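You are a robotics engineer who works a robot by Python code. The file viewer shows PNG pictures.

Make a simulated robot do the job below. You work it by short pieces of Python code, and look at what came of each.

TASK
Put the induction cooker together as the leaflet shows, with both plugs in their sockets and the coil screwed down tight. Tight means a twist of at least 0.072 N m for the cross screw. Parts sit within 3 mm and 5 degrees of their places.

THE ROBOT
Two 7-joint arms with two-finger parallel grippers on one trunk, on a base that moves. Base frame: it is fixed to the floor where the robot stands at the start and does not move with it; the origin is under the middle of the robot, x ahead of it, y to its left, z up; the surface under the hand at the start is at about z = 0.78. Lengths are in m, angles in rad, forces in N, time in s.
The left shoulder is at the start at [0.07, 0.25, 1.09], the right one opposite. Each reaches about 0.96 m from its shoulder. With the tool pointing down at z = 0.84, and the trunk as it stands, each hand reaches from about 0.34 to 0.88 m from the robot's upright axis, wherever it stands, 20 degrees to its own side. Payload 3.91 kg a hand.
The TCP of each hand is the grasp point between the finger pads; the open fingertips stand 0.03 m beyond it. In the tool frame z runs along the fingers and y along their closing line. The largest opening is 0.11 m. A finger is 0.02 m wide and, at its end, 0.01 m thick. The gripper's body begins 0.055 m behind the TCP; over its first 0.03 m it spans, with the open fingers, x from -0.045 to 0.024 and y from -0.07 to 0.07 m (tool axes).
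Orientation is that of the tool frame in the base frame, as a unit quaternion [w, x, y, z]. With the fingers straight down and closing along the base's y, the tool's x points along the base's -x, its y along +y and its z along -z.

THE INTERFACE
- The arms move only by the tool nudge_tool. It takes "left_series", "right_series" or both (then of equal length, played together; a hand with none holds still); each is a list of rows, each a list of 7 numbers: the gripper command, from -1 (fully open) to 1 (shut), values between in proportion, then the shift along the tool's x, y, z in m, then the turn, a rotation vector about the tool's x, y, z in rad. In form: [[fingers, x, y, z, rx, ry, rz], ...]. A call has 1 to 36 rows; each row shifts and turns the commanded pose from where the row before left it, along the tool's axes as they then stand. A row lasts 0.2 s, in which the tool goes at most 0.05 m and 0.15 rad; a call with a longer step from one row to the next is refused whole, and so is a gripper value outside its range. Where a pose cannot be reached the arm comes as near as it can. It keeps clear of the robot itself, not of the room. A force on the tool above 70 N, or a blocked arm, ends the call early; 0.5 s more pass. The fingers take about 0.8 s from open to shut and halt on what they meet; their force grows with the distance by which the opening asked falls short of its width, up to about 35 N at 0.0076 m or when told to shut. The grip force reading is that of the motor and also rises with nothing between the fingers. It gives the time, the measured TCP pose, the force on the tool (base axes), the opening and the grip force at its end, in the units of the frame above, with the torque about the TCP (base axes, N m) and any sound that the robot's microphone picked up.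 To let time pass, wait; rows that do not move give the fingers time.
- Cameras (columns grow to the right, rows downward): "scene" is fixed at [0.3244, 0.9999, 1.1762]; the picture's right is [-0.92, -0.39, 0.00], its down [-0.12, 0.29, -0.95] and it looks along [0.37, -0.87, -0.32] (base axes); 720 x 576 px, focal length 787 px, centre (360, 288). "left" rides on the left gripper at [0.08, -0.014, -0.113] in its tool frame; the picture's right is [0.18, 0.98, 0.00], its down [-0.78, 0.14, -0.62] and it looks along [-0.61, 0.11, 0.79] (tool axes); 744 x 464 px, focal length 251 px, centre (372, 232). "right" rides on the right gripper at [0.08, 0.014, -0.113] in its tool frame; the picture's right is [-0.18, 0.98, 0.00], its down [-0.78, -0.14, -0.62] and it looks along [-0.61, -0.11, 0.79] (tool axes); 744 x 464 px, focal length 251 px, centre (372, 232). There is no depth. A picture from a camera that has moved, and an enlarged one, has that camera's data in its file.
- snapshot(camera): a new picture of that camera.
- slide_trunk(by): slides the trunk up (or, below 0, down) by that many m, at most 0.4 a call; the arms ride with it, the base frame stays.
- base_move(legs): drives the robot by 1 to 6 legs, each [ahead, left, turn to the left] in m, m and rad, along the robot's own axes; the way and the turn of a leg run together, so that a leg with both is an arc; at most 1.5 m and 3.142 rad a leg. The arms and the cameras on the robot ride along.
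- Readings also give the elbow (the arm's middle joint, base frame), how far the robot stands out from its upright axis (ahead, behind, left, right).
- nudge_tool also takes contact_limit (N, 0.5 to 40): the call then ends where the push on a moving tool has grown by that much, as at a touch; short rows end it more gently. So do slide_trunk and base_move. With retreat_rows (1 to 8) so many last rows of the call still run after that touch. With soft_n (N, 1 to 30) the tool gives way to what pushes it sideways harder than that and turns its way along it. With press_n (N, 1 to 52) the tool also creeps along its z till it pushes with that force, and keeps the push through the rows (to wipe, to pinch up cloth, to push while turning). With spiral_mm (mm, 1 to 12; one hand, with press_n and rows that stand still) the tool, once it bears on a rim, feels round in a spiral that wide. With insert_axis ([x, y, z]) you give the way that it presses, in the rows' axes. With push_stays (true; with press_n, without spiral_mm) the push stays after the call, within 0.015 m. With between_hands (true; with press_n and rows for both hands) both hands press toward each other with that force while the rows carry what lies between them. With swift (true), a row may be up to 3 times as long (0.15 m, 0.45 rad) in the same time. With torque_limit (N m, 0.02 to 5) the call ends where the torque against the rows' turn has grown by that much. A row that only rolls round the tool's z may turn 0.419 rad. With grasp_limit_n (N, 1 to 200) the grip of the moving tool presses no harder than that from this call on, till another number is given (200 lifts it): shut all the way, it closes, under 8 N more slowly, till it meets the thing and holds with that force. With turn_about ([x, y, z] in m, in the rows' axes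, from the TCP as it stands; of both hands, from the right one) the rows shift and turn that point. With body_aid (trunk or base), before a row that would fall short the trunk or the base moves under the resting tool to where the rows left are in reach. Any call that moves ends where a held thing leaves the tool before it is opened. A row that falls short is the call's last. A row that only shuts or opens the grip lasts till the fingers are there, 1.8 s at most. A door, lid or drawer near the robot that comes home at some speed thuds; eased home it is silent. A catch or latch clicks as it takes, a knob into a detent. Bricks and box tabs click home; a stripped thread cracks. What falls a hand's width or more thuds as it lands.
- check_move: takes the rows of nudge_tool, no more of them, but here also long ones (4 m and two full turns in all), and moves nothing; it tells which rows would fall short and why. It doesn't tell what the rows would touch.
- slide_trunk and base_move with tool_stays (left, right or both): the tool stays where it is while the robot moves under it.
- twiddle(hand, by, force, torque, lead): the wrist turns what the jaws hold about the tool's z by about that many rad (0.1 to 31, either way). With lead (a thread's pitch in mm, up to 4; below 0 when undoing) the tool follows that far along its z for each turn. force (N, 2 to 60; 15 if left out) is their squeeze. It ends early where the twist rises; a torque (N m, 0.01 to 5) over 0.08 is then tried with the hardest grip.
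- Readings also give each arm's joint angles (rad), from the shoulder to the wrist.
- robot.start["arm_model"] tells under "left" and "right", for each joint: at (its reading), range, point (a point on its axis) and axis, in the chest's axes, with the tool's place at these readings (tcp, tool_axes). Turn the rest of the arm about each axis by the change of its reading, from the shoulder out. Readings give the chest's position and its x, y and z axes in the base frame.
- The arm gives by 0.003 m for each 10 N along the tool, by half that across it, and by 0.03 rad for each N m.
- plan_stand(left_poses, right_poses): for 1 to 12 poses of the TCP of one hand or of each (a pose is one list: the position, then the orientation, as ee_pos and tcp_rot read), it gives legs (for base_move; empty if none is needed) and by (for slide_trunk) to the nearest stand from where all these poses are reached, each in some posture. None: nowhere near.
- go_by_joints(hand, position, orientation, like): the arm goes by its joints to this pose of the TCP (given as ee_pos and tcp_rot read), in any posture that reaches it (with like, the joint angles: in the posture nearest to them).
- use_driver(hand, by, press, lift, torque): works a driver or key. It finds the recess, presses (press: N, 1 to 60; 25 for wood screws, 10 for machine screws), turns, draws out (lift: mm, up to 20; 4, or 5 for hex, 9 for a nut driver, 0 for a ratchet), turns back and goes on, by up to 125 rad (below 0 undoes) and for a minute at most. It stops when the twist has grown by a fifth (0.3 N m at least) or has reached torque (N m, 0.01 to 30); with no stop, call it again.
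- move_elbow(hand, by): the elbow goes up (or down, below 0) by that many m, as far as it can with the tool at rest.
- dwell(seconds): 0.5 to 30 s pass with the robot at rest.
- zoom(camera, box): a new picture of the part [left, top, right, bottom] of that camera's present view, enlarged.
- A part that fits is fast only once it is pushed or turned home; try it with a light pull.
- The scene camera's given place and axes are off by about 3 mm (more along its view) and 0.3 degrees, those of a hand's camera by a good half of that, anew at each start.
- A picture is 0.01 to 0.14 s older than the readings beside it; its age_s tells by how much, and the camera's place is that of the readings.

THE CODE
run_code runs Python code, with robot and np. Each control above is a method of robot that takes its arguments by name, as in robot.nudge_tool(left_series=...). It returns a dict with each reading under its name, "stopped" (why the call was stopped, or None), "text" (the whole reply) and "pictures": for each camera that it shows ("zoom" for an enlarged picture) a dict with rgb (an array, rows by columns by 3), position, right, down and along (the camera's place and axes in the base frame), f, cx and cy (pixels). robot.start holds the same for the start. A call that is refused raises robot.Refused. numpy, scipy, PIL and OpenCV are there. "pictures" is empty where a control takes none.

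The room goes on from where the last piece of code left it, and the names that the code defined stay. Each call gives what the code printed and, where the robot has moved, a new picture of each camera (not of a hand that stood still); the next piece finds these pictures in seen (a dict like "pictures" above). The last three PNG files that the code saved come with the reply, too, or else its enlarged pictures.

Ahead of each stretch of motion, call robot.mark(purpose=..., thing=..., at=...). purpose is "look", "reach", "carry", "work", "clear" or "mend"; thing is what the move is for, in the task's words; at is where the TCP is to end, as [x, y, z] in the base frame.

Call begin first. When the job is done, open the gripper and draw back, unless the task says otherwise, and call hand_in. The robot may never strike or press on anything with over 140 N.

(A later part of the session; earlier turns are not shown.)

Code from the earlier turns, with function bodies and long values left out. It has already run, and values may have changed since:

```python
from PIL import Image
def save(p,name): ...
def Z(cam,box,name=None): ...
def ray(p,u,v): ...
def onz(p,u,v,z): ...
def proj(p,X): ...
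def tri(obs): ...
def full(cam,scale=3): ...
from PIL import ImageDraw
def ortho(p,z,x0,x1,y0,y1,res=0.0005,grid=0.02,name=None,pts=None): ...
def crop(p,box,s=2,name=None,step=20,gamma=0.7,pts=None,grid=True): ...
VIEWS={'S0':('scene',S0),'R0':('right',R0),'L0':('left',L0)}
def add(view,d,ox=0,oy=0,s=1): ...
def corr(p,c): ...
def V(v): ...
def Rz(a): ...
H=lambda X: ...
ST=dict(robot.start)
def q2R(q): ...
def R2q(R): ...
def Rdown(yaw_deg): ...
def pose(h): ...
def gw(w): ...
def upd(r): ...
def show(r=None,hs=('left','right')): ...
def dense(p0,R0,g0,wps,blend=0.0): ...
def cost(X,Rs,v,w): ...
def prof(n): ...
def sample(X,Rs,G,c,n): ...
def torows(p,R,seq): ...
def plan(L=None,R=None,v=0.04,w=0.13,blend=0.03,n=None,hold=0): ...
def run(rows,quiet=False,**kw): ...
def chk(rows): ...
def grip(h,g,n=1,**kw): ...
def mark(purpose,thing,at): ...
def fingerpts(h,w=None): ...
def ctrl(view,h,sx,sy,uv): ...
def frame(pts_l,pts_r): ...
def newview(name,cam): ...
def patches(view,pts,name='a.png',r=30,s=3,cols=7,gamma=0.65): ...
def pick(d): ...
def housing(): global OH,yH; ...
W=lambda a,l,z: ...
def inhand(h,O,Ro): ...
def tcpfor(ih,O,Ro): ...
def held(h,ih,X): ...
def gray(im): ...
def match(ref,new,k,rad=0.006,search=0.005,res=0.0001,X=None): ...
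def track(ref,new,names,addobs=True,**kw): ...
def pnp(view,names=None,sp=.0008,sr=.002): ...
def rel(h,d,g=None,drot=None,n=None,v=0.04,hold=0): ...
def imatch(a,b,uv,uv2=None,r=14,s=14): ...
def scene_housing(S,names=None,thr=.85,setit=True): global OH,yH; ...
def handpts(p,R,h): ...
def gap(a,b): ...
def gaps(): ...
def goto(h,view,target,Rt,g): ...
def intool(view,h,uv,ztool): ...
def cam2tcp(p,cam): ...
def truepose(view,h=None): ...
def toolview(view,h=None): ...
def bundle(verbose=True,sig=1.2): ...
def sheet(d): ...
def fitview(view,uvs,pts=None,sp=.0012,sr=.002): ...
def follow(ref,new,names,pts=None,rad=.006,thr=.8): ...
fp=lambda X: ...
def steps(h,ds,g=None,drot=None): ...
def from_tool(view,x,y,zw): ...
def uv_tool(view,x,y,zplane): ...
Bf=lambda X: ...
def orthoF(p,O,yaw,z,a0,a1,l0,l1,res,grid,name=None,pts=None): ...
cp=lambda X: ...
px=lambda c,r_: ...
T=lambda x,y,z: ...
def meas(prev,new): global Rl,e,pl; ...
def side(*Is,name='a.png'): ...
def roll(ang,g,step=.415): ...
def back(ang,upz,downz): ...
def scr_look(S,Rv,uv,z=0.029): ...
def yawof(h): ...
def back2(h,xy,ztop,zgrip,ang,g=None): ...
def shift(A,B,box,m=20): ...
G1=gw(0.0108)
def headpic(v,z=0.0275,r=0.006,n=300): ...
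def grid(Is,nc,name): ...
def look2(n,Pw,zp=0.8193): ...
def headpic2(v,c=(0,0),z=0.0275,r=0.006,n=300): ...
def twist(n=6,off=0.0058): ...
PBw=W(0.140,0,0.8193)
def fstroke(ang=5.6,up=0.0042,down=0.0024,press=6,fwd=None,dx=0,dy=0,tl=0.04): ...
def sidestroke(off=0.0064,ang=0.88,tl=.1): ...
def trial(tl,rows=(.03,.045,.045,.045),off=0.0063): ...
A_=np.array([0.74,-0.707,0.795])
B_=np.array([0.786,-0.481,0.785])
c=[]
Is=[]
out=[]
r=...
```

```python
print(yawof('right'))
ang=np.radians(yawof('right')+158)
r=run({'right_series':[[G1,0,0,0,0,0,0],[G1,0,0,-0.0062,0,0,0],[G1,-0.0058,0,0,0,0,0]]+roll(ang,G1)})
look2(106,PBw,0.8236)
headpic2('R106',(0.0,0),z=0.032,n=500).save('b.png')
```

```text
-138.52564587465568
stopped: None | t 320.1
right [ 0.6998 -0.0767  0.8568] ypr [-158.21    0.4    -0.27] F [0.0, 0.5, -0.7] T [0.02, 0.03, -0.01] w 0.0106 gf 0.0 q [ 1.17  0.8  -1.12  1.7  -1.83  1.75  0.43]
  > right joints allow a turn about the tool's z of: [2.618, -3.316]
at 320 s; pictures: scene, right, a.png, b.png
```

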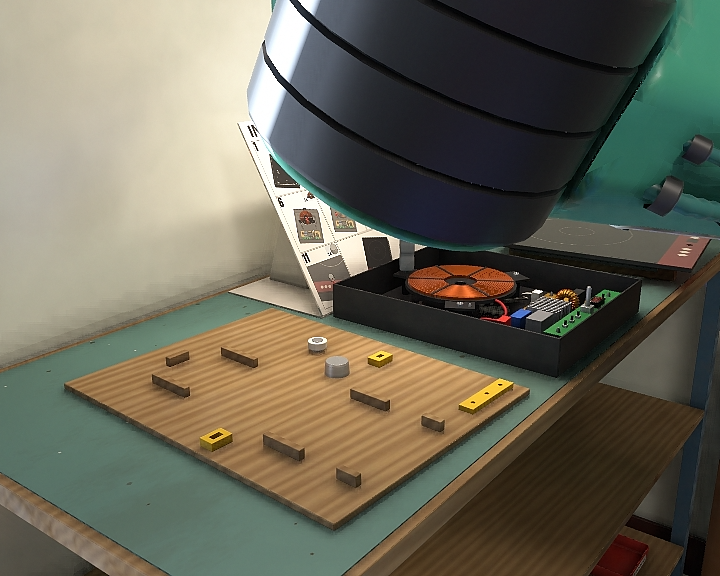

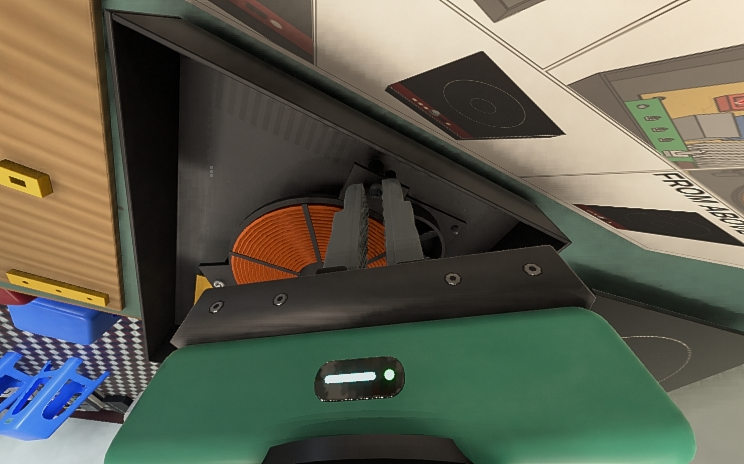

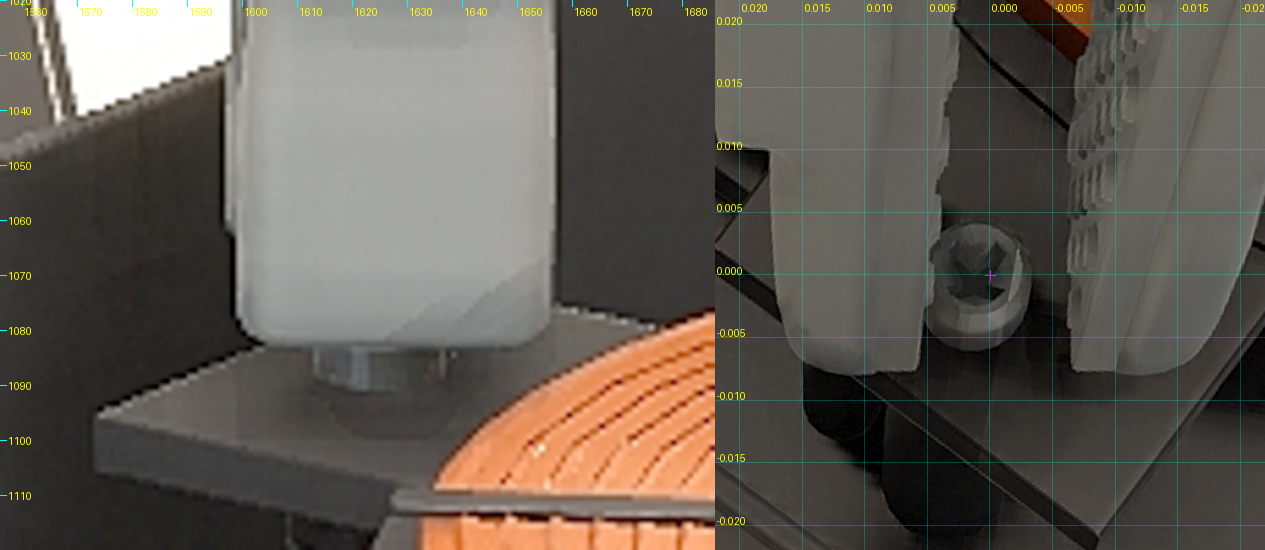

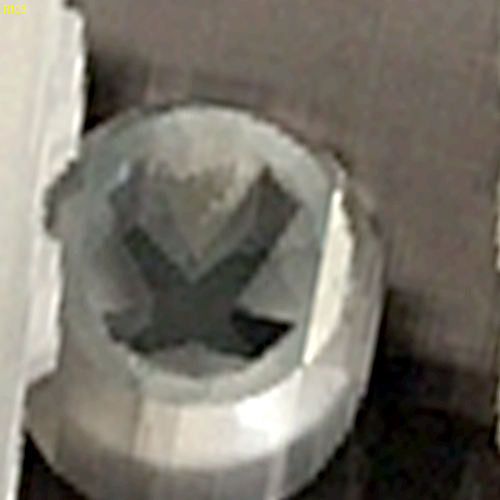

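```python
r=run({'right_series':[[G1,-0.0003,0.001,0,0,0,0],[1,0,0,0,0,0,0]]},quiet=True)
y0=yawof('right')
r=run({'right_series':[[1,0,0,0,0,0,0]]*5+[[1,0,0,0,0,0,.05]]+[[1,0,0,0,0,0,.09]]*9},press_n=40,torque_limit=.11)
print('turned',np.radians((y0-yawof('right'))%360))
look2(107,PBw,0.8236)
```

```text
stopped: stopped in row 8 (right hand): the torque grew by the amount asked; the commanded pose is now the measured one | t 322.6
right [ 0.7032 -0.0762  0.8544] ypr [-160.3     0.42   -0.39] F [2.4, -1.0, 5.1] T [-0.02, -0.07, 0.01] w 0.0001 gf 27.1 q [ 1.16  0.8  -1.11  1.69 -1.84  1.74  0.45]
  > right joints allow a turn about the tool's z of: [2.618, -3.491]
  > stopped in row 8 (right hand): the torque grew by the amount asked; the commanded pose is now the measured one
turned 0.036508920486207116
at 323 s; pictures: scene, right, a.png
```

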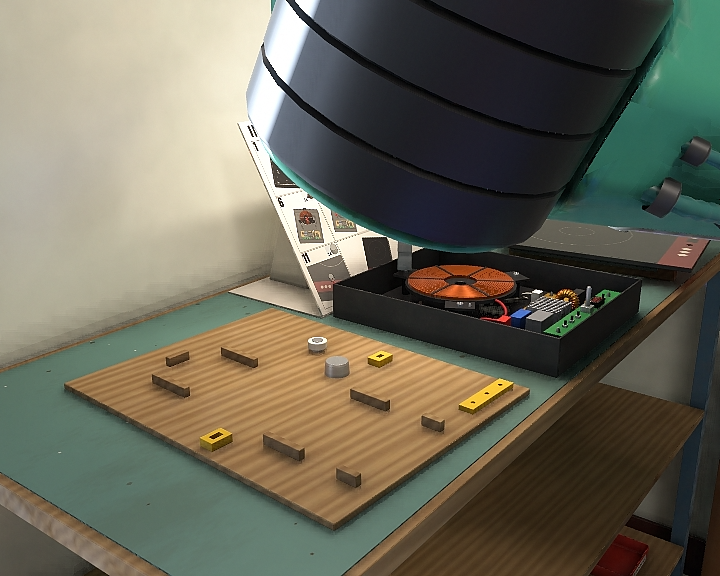

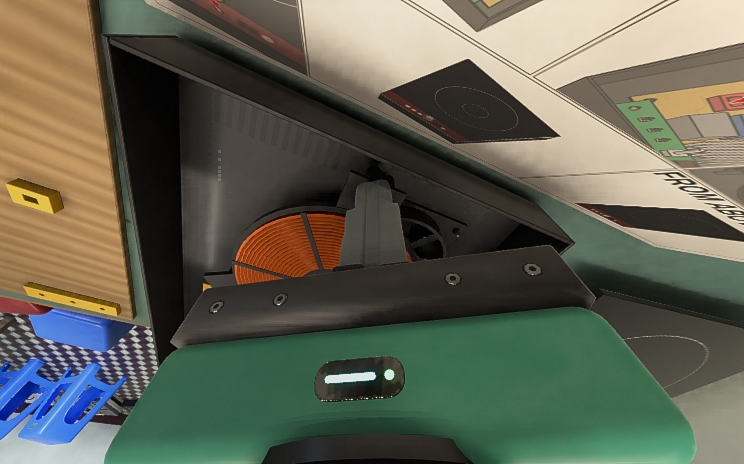

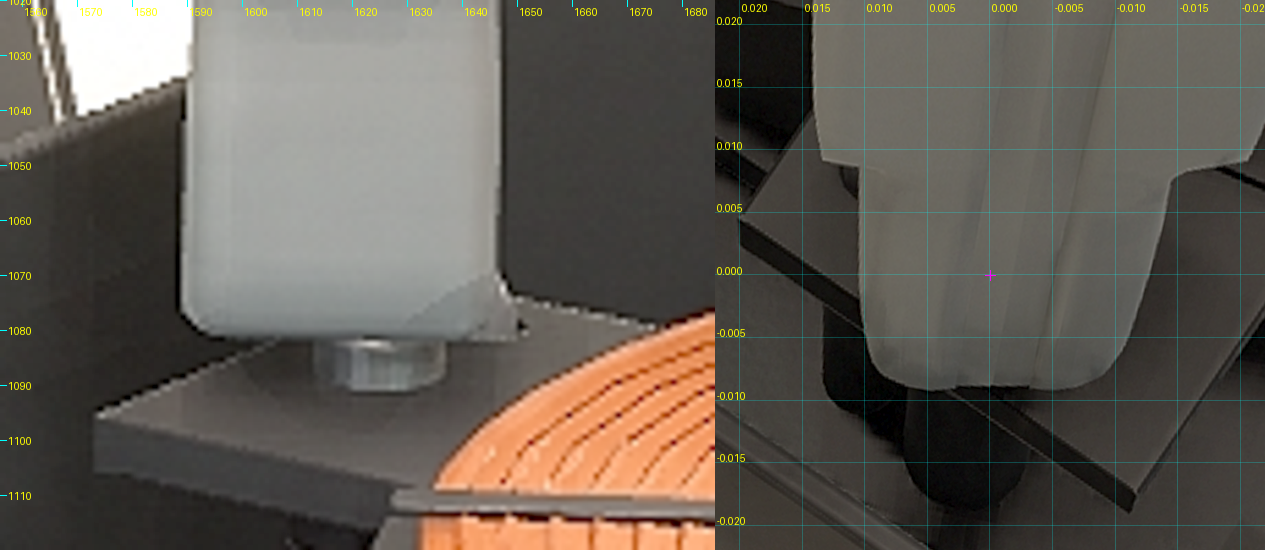

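```python
r=run({'right_series':[[1,0,0,-0.0035,0,0,0]]+[[G1,-0.002,0,0,0,0,0]]+[[G1,0,0,0,0,0,0]]})
look2(108,PBw,0.8236)
side(headpic2('R106',(0.0,0.001),z=0.032,n=500),headpic2('R108',(0.0,0.0),z=0.032,n=500),name='b.png')
```

```text
stopped: None | t 323.5
right [ 0.7001 -0.0769  0.8545] ypr [-160.3     0.51   -0.26] F [0.2, 0.3, -0.7] T [-0.02, 0.0, -0.03] w 0.0109 gf 0.1 q [ 1.16  0.81 -1.11  1.7  -1.84  1.74  0.46]
  > right joints allow a turn about the tool's z of: [2.618, -3.491]
at 324 s; pictures: scene, right, a.png, b.png
```

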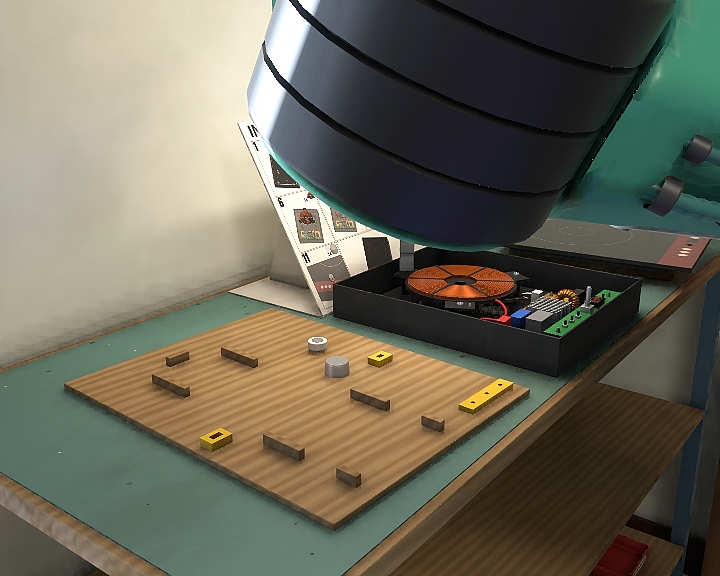

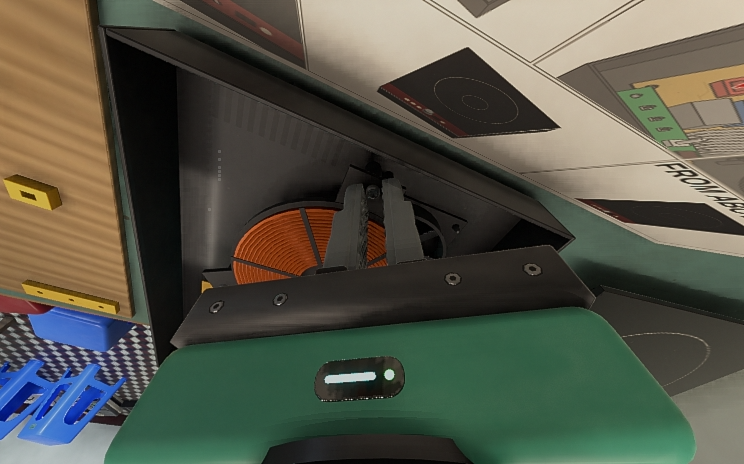

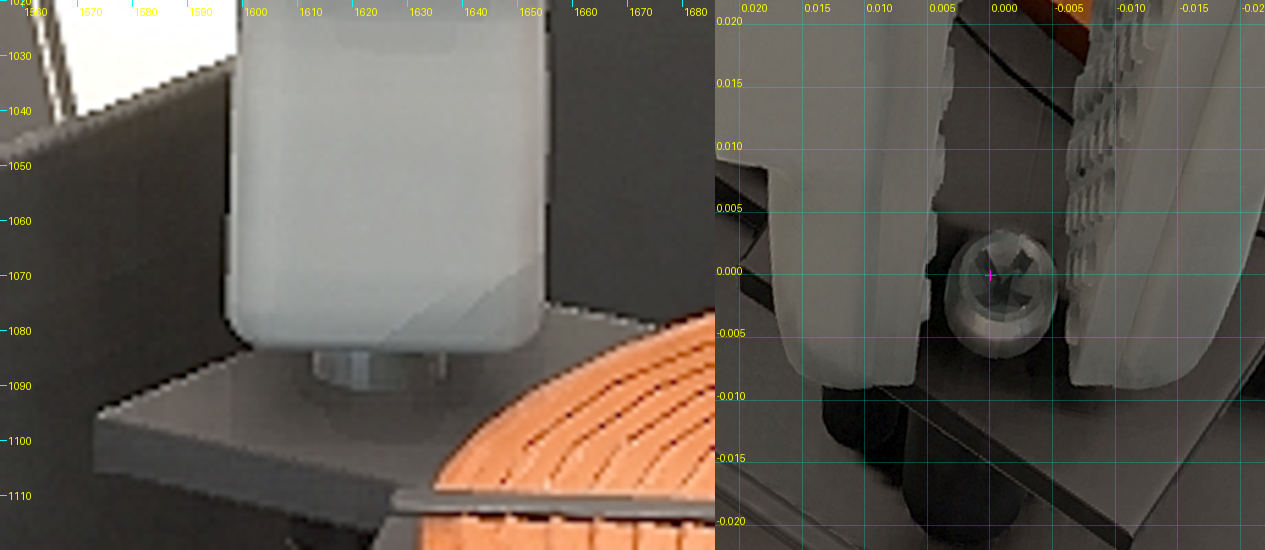

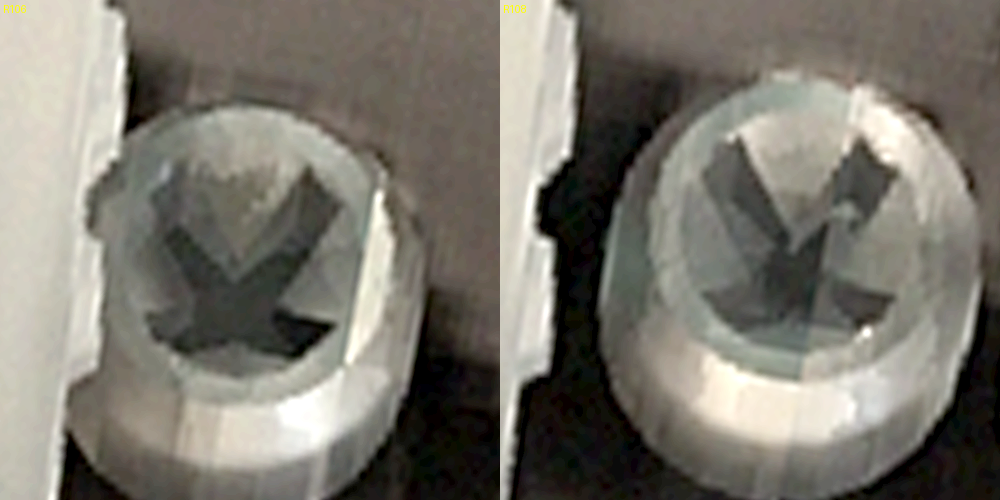

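```python
r=run({'right_series':[[G1,0,-0.0004,0,0,0,0],[1,0,0,0,0,0,.16],[1,0,0,0,0,0,.16],[1,0,0,0,0,0,0]]},quiet=True)
y0=yawof('right');print(y0)
r=run({'right_series':[[1,0,0,0,0,0,0]]*5+[[1,0,0,0,0,0,.03]]+[[1,0,0,0,0,0,.05]]*11},press_n=40,torque_limit=.11)
print('turned',np.radians((y0-yawof('right'))%360))
look2(109,PBw,0.8236)
```

```text
-178.6267999652059
stopped: stopped in row 8 (right hand): the torque grew by the amount asked; the commanded pose is now the measured one | t 326.4
right [ 0.7023 -0.0773  0.854 ] ypr [180.     0.8   -0.57] F [0.7, 0.3, 5.3] T [0.02, -0.06, 0.0] w 0.0 gf 27.2 q [ 1.14  0.8  -1.08  1.7  -1.85  1.75  0.8 ]
  > right joints allow a turn about the tool's z of: [2.269, -3.84]
  > stopped in row 8 (right hand): the torque grew by the amount asked; the commanded pose is now the measured one
turned 0.024036863575583756
at 326 s; pictures: scene, right, a.png
```

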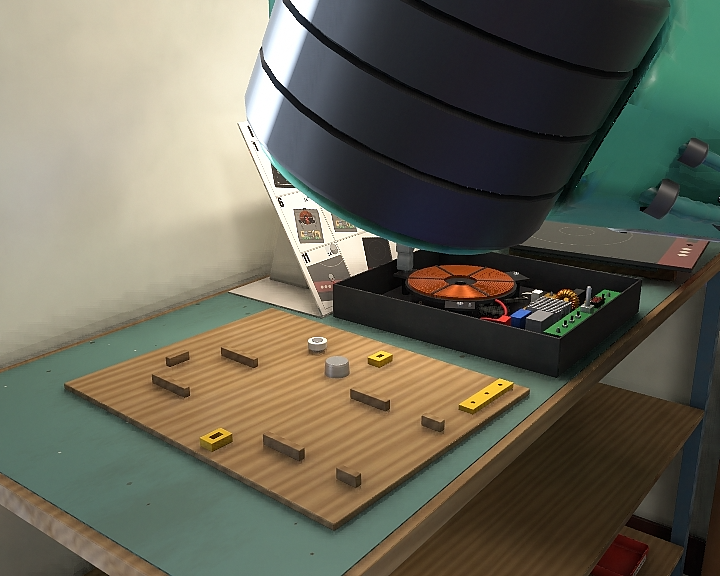

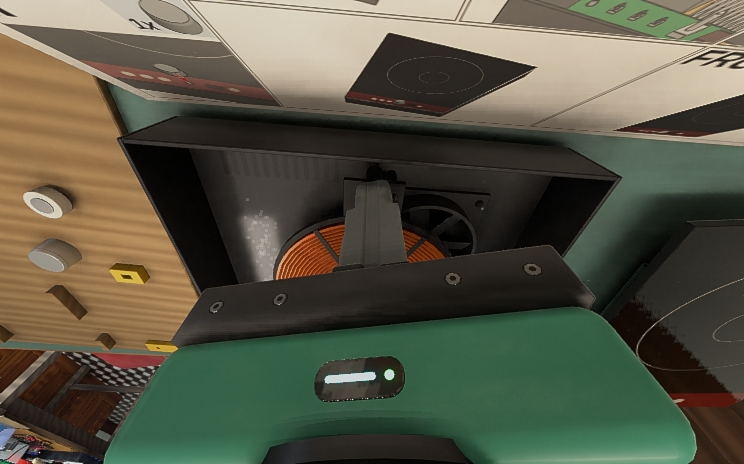

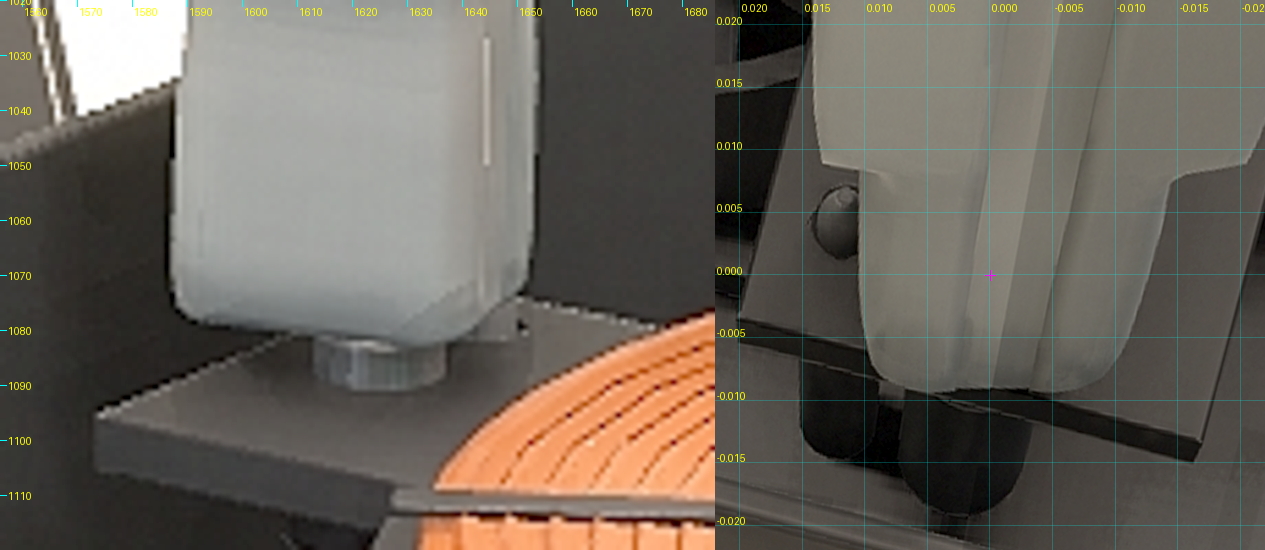

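```python
r=run({'right_series':[[1,0,0,-0.004,0,0,0],[G1,-0.0015,0,-0.001,0,0,0],[G1,0,0,0,0,0,0]]},quiet=True)
newview('R110','right');print(yawof('right'))
p,R=pose('right')
PRw=np.array([0.5410,-0.1180,0.8193])
mark('work','screw (right ear of the coil)',[PRw[0],PRw[1],0.854])
rows=plan(R=[(p+[-0.004,-0.001,0.014],R,G1),(np.array([PRw[0]+0.008,PRw[1]+0.002,0.873]),Rdown(-180),G1),(np.array([PRw[0],PRw[1],0.859]),Rdown(-180),G1)],v=0.03,blend=0.012)
print(np.round([s[0] for s in plan.seqs['right']],4))
r=run(rows)
look2(111,PRw,0.8236)
p,R=pose('right')
side(headpic2('R108',(0.0,0.0),z=0.032,n=400),headpic2('R110',(0.0,0.0),z=0.033,n=400),headpic2('R111',(0.0,0.0),z=p[2]-0.8236,n=400,r=0.007),name='b.png')
```

```text
179.8808201833
[[ 0.6923 -0.0799  0.8695]
 [ 0.6671 -0.0862  0.872 ]
 [ 0.6415 -0.0927  0.8722]
 [ 0.6159 -0.0991  0.8724]
 [ 0.5903 -0.1056  0.8726]
 [ 0.5647 -0.112   0.8729]
 [ 0.5467 -0.1166  0.8676]
 [ 0.541  -0.118   0.859 ]]
stopped: None | t 329.3
right [ 0.5403 -0.1187  0.8593] ypr [179.89   0.23  -0.11] F [0.2, 0.3, -1.0] T [0.0, 0.05, -0.03] w 0.0111 gf 0.1 q [ 0.99  1.15 -1.02  2.2  -1.75  1.71  0.97]
  > right joints allow a turn about the tool's z of: [2.094, -3.84]
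at 329 s; pictures: scene, right, a.png, b.png
```

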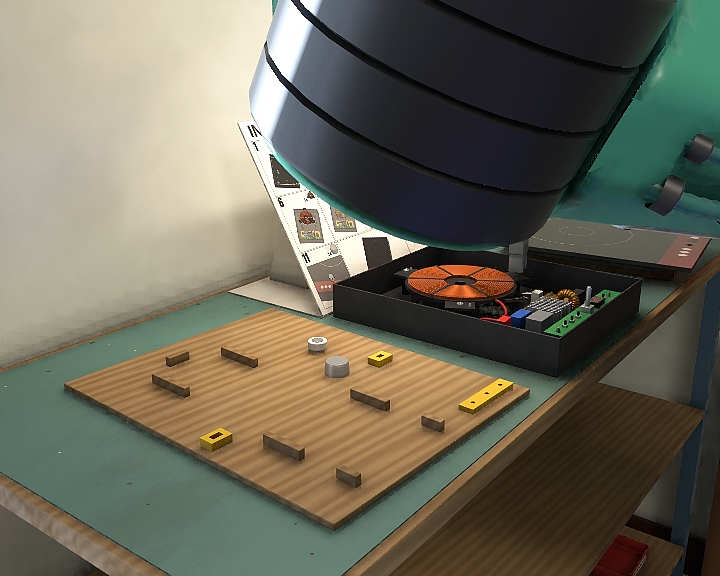

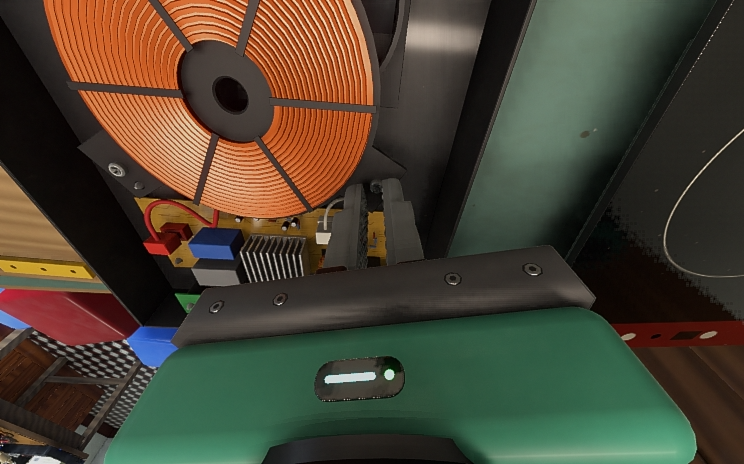

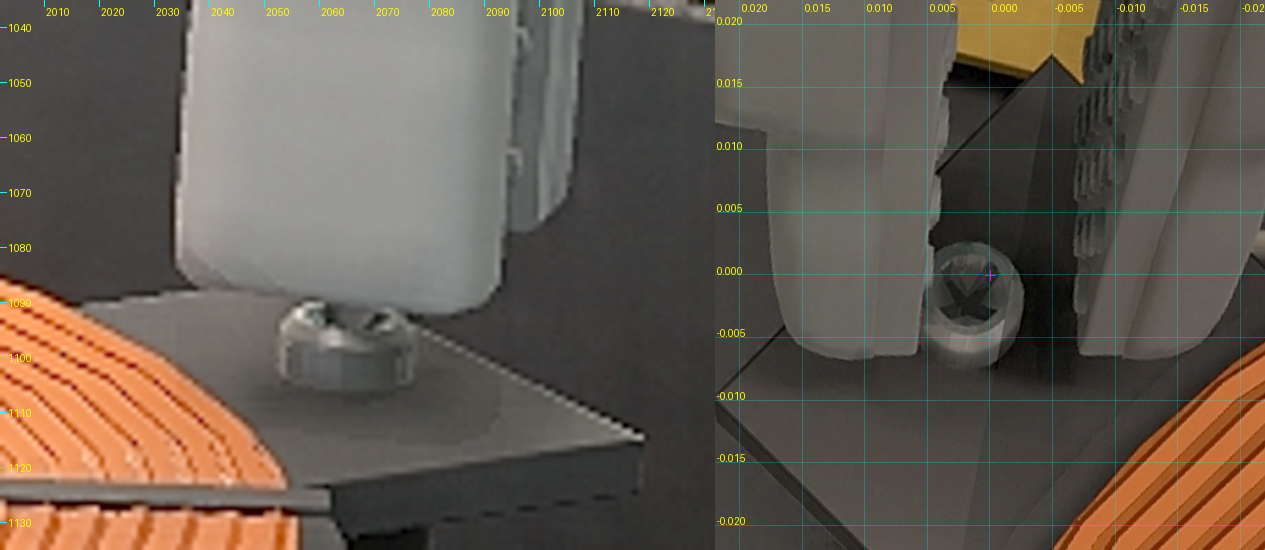

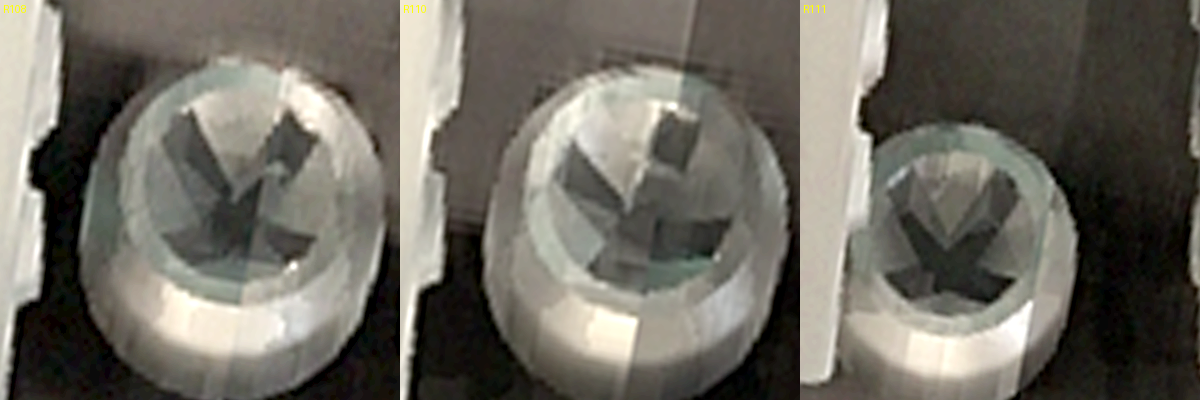

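```python
def retorque(dx,dy,dz,n=11):
    run({'right_series':[[1,dx,dy,dz*.4,0,0,0],[1,0,0,dz*.6,0,0,0],[1,0,0,0,0,0,0]]},quiet=True)
    y0=yawof('right')
    r=run({'right_series':[[1,0,0,0,0,0,0]]*5+[[1,0,0,0,0,0,.03]]+[[1,0,0,0,0,0,.05]]*n},press_n=40,torque_limit=.11)
    print('turned',np.radians((y0-yawof('right')+180)%360-180));return r
r=retorque(0,0.0014,0.003)
look2(112,PRw,0.8236)
```

```text
stopped: stopped in row 11 (right hand): the torque grew by the amount asked; the commanded pose is now the measured one | t 333.5
right [ 0.544  -0.1191  0.8538] ypr [168.64   0.25   0.21] F [0.2, 0.2, 0.8] T [0.01, 0.03, 0.01] w 0.0 gf 27.1 q [ 0.97  1.14 -1.    2.19 -1.77  1.71  1.16]
  > right joints allow a turn about the tool's z of: [1.745, -4.189]
  > stopped in row 11 (right hand): the torque grew by the amount asked; the commanded pose is now the measured one
turned 0.19833033662549557
at 333 s; pictures: scene, right, a.png
```

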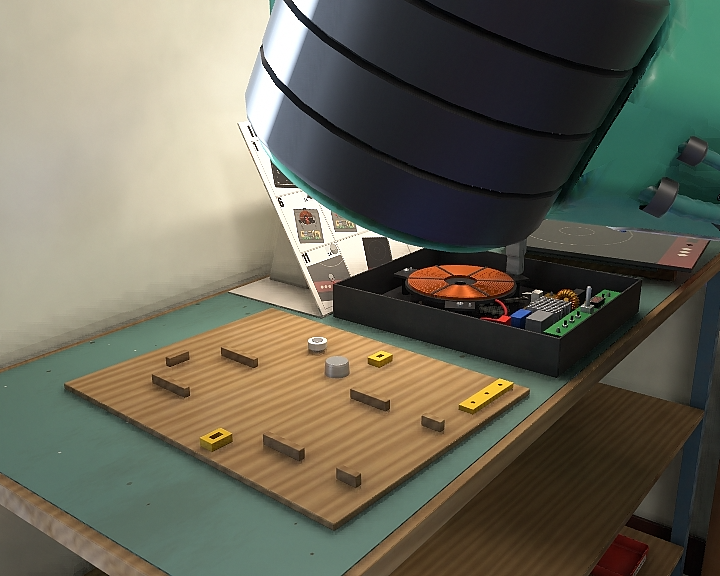

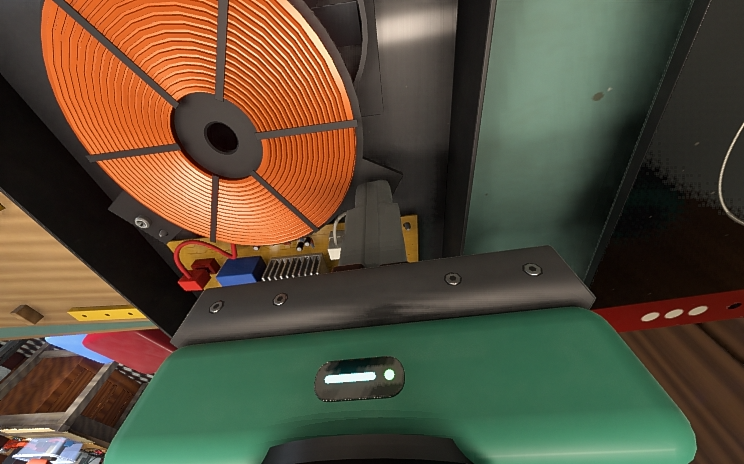

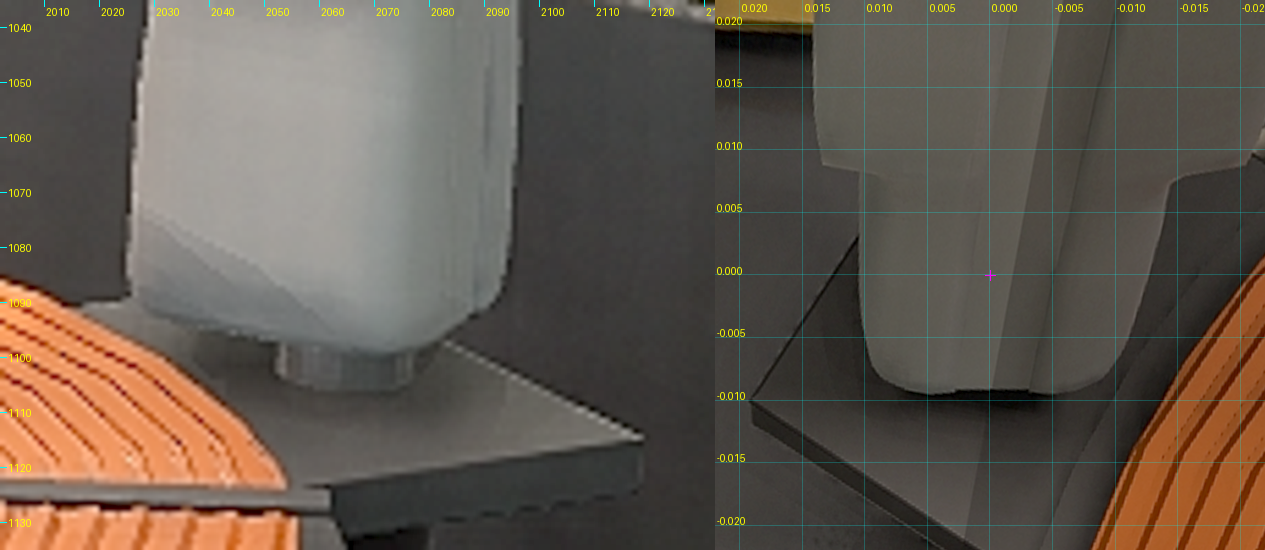

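```python
r=run({'right_series':[[1,0,0,-0.003,0,0,0],[G1,-0.002,0,-0.001,0,0,0],[G1,0,0,0,0,0,0]]},quiet=True)
newview('R113','right');print(yawof('right'))
p,R=pose('right');z113=p[2]-0.8236
PLw=np.array([0.5822,0.0405,0.8193])
mark('work','screw (left ear of the coil)',[PLw[0],PLw[1],0.854])
rows=plan(R=[(p+[0.001,0.004,0.014],R,G1),(np.array([PLw[0]-0.002,PLw[1]-0.008,0.873]),Rdown(-159),G1),(np.array([PLw[0],PLw[1],0.859]),Rdown(-157),G1)],v=0.03,blend=0.012)
print(np.round([s[0] for s in plan.seqs['right']],4))
r=run(rows)
look2(114,PLw,0.8236)
p,R=pose('right')
side(headpic2('R111',(0.0,0.0),z=0.0357,n=400,r=0.007),headpic2('R113',(0.0,0.0),z=z113,n=400,r=0.007),headpic2('R114',(0.0,0.0),z=p[2]-0.8236,n=400,r=0.007),name='b.png')
```

```text
168.5222521924467
[[ 0.5412 -0.1123  0.8692]
 [ 0.548  -0.0868  0.8715]
 [ 0.555  -0.061   0.8719]
 [ 0.562  -0.0351  0.8722]
 [ 0.5689 -0.0093  0.8725]
 [ 0.5759  0.0166  0.8728]
 [ 0.5807  0.0347  0.8678]
 [ 0.5822  0.0405  0.859 ]]
stopped: None | t 336.1
right [0.5839 0.0414 0.8615] ypr [-156.93    0.18    0.27] F [0.0, -0.5, -0.3] T [0.0, 0.02, 0.02] w 0.011 gf 0.1 q [ 1.21  0.72 -1.25  2.05 -1.79  1.76  0.87]
  > right joints allow a turn about the tool's z of: [2.094, -3.84]
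at 336 s; pictures: scene, right, a.png, b.png
```

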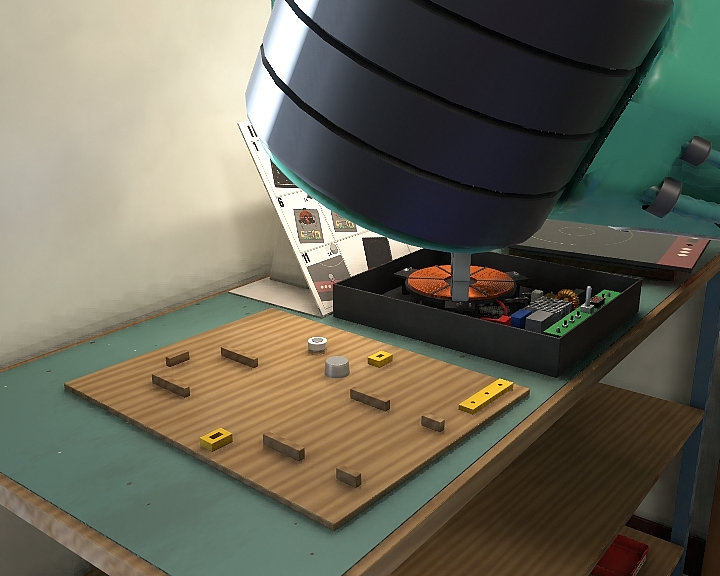

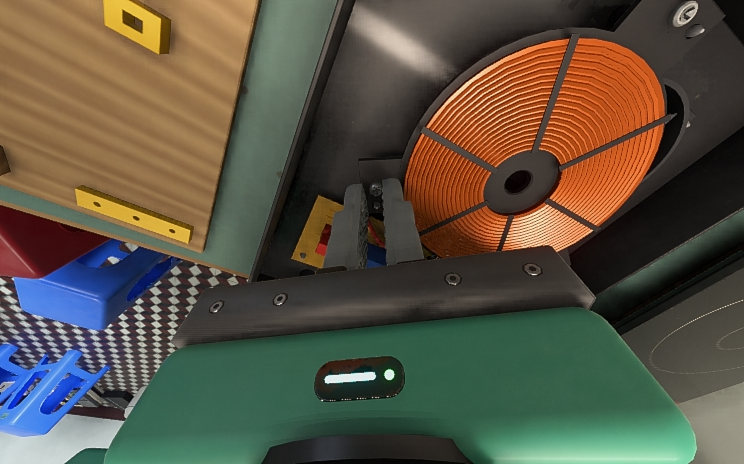

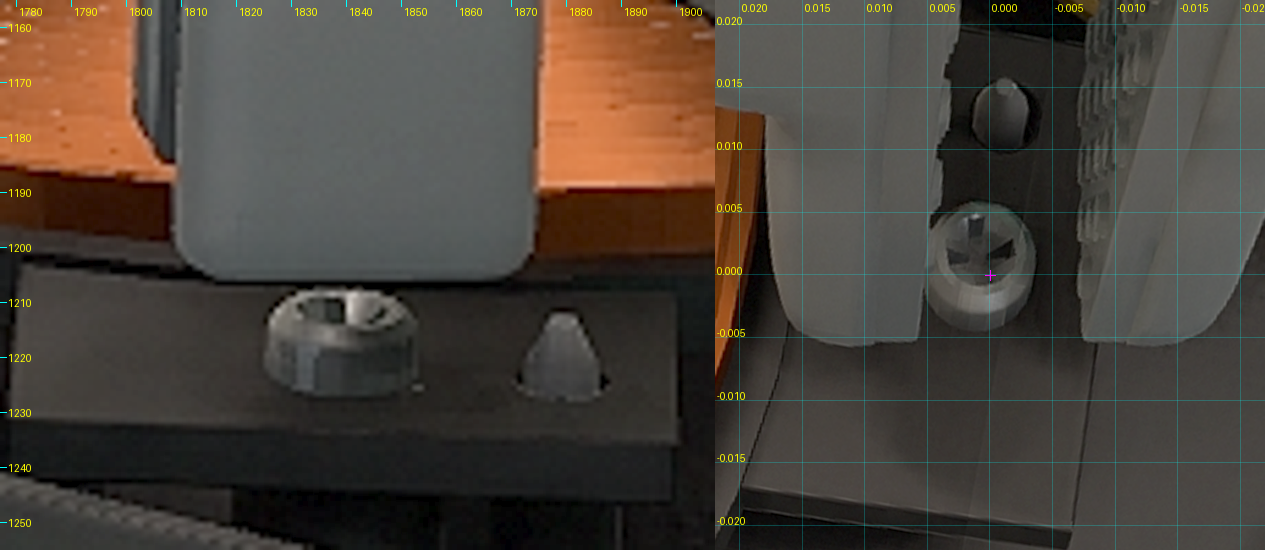

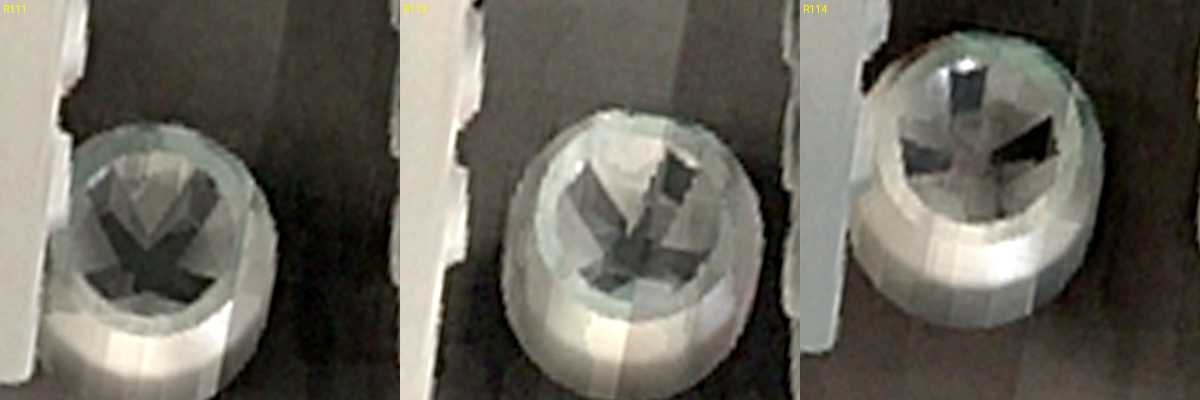

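```python
r=retorque(-0.0018,0.0006,0.0048,n=8)
newview('S115','scene')
r=run({'right_series':[[1,0,0,-0.003,0,0,0],[G1,-0.0015,0,-0.001,0,0,0],[G1,0,0,0,0,0,0]]},quiet=True)
look2(116,PLw,0.8236);print(yawof('right'))
p,R=pose('right')
side(headpic2('R114',(0.002,0.0),z=0.0379,n=400,r=0.007),headpic2('R116',(0.0,0.0),z=p[2]-0.8236,n=400,r=0.007),crop(VIEWS['S115'][1],[1780,1160,1900,1260],4,None,step=10),name='b.png')
```

```text
stopped: stopped in row 10 (right hand): the torque grew by the amount asked; the commanded pose is now the measured one | t 339.7
right [0.5846 0.0398 0.8532] ypr [-165.41    0.58   -0.04] F [4.6, -0.1, 3.6] T [0.0, -0.22, 0.04] w 0.0 gf 27.3 q [ 1.18  0.73 -1.24  2.06 -1.81  1.75  1.  ]
  > right joints allow a turn about the tool's z of: [2.094, -4.014]
  > stopped in row 10 (right hand): the torque grew by the amount asked; the commanded pose is now the measured one
turned 0.1460147593703247
-165.40910673949776
at 340 s; pictures: scene, right, a.png, b.png
```

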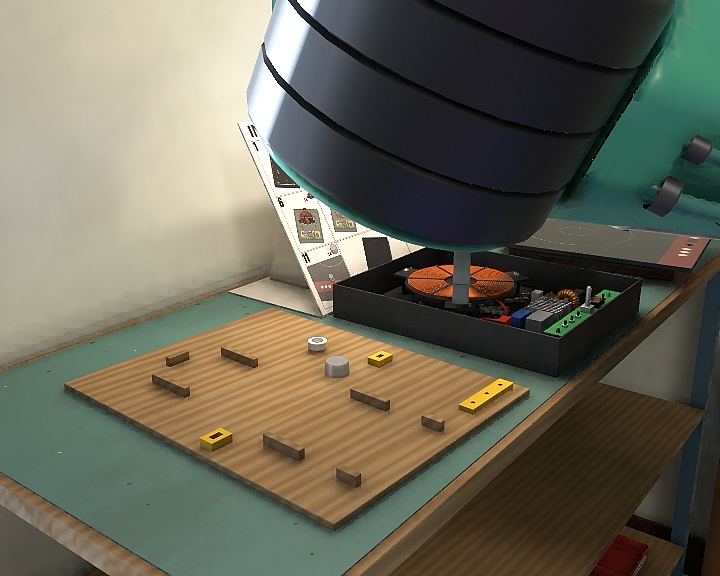

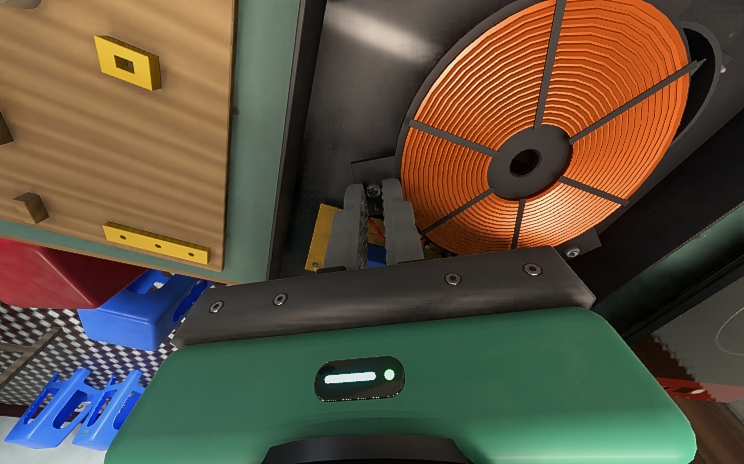

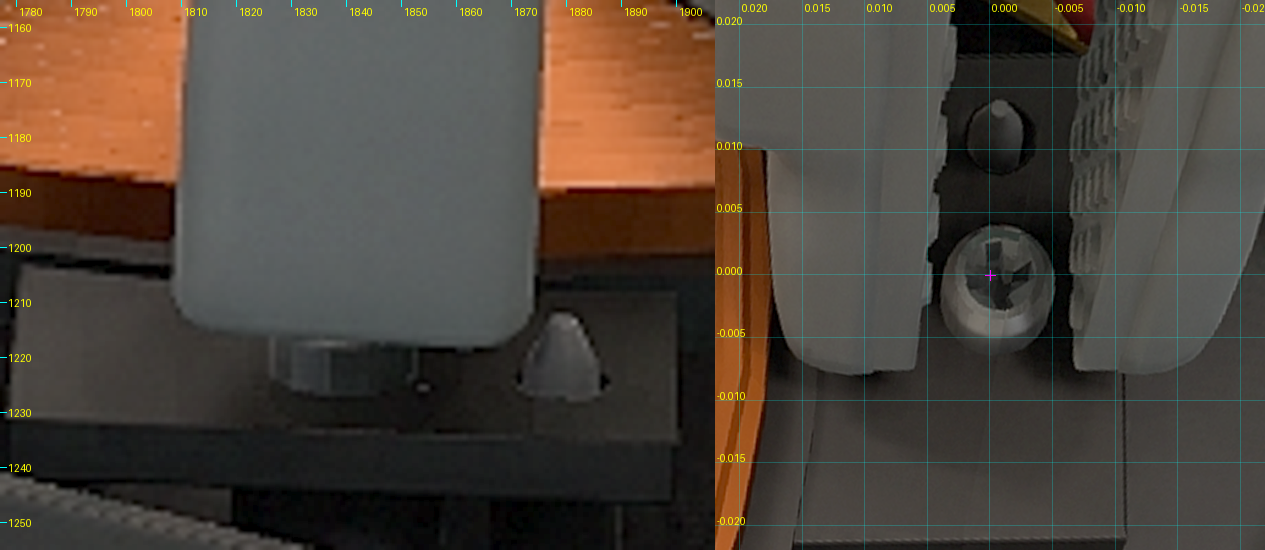

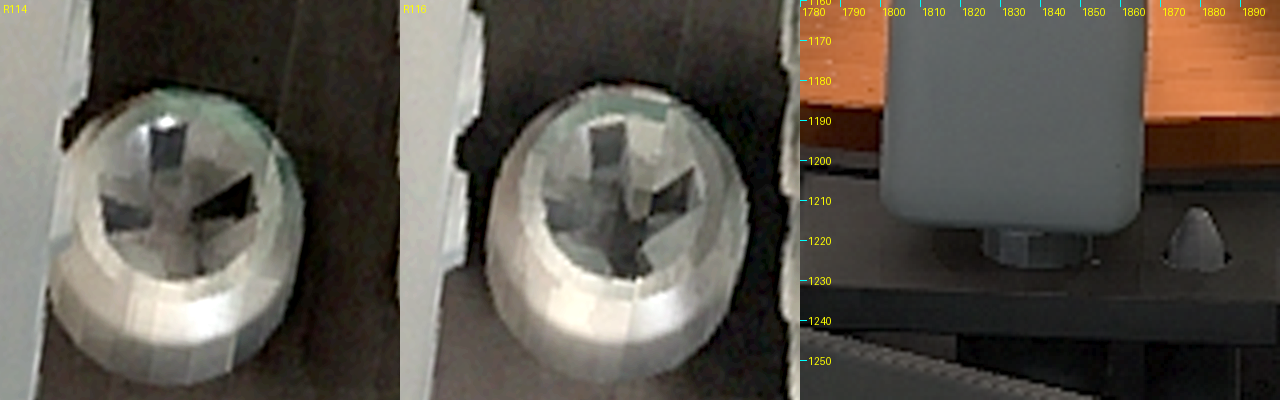

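```python
OH=np.array([0.5642,-0.0403,0]);yH=np.radians(-14.4)
sock=W(-0.069,0.0895,0.8197);print(sock)
S=V('S116');uv=proj(S,sock)
A=crop(VIEWS['S116'][1],[uv[0]-130,uv[1]-70,uv[0]+110,uv[1]+90],3,None,step=20,pts=[uv])
Is=[A]
for k in('R111','R113','R66'):
    q=V(k);u=proj(q,sock);Is.append(crop(VIEWS[k][1],[u[0]-150,u[1]-150,u[0]+150,u[1]+150],1.6,None,step=50,pts=[u]))
side(Is[0],Is[1]);side(Is[2],Is[3],name='b.png')
orthoF(V('R111'),OH,yH,0.8197,-0.11,0.0,0.04,0.14,0.0002,0.01,'c.png')
```

```text
[0.5196 0.0635 0.8197]
at 340 s; pictures: a.png, b.png, c.png
```

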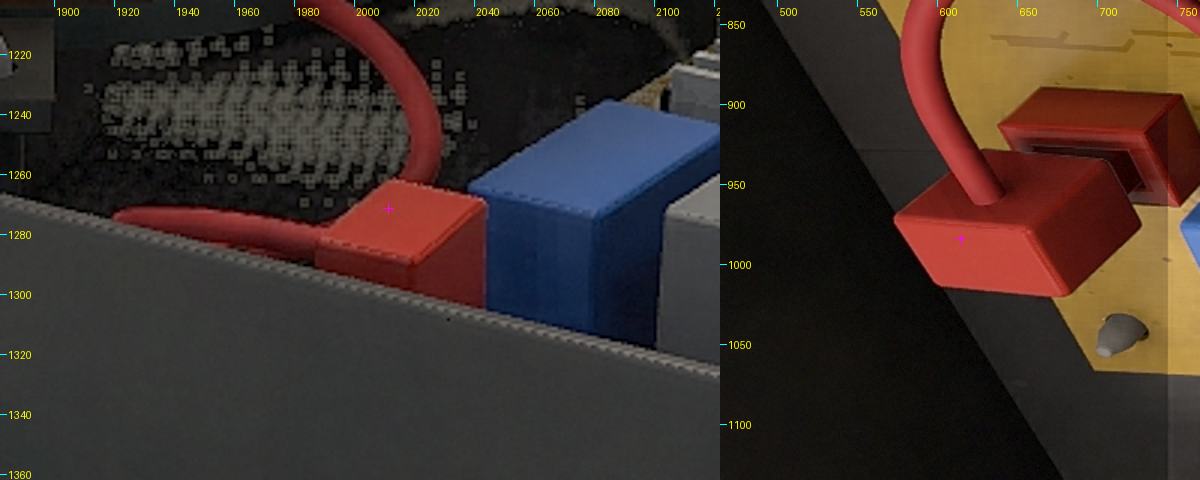

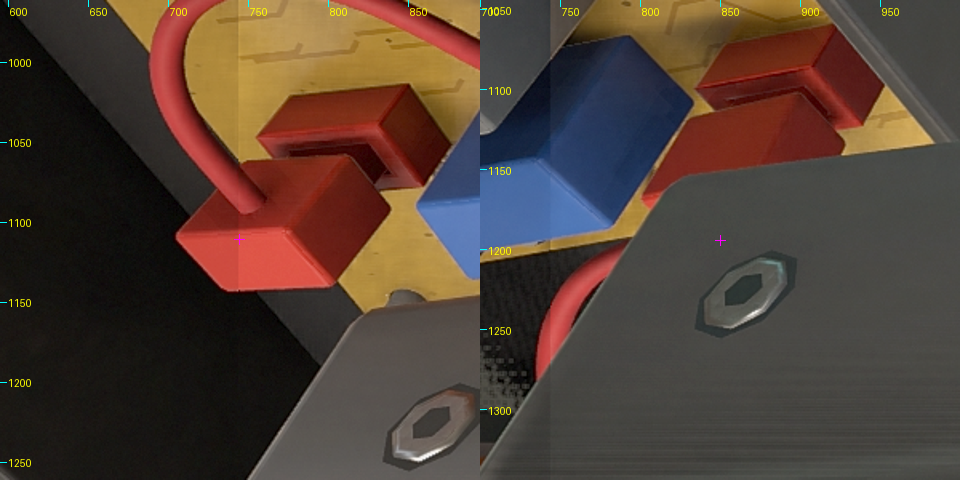

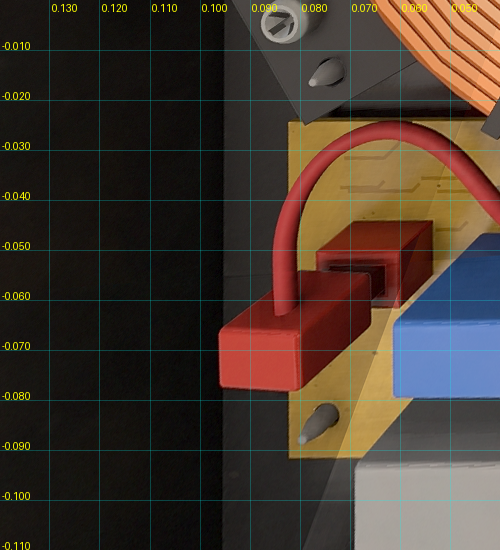

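```python
cs=np.array([[1988,1280.5],[2019,1286.5],[2043.5,1268.5],[2012,1262]]).mean(0)
c1=np.array([[574,970],[660,975],[682,1019],[601,1013]]).mean(0)
c2=np.array([[705,1109],[776,1103],[804,1138],[736,1143]]).mean(0)
try:
    X=tri([(V('S116'),cs),(V('R111'),c1),(V('R113'),c2)]);print(X)
except Exception as e:print(e)
```

```text
not enough values to unpack (expected 3, got 2)
at 340 s; pictures: none, as the robot has not moved
```

```python
X,res=tri([(V('S116'),*cs),(V('R111'),*c1),(V('R113'),*c2)]);print(X,res,H(X))
# same method on the left screw, as a check
u0=proj(V('R111'),np.array([0.5825,0.040,0.8236]));print(u0)
crop(VIEWS['R111'][1],[u0[0]-60,u0[1]-60,u0[0]+60,u0[1]+60],4,'a.png',pts=[u0])
```

```text
[0.5169 0.0637 0.8195] [0.0014 0.0008 0.0011] [-0.0717  0.0889  0.8195]
[445.9088 679.7803]
at 340 s; pictures: a.png
```

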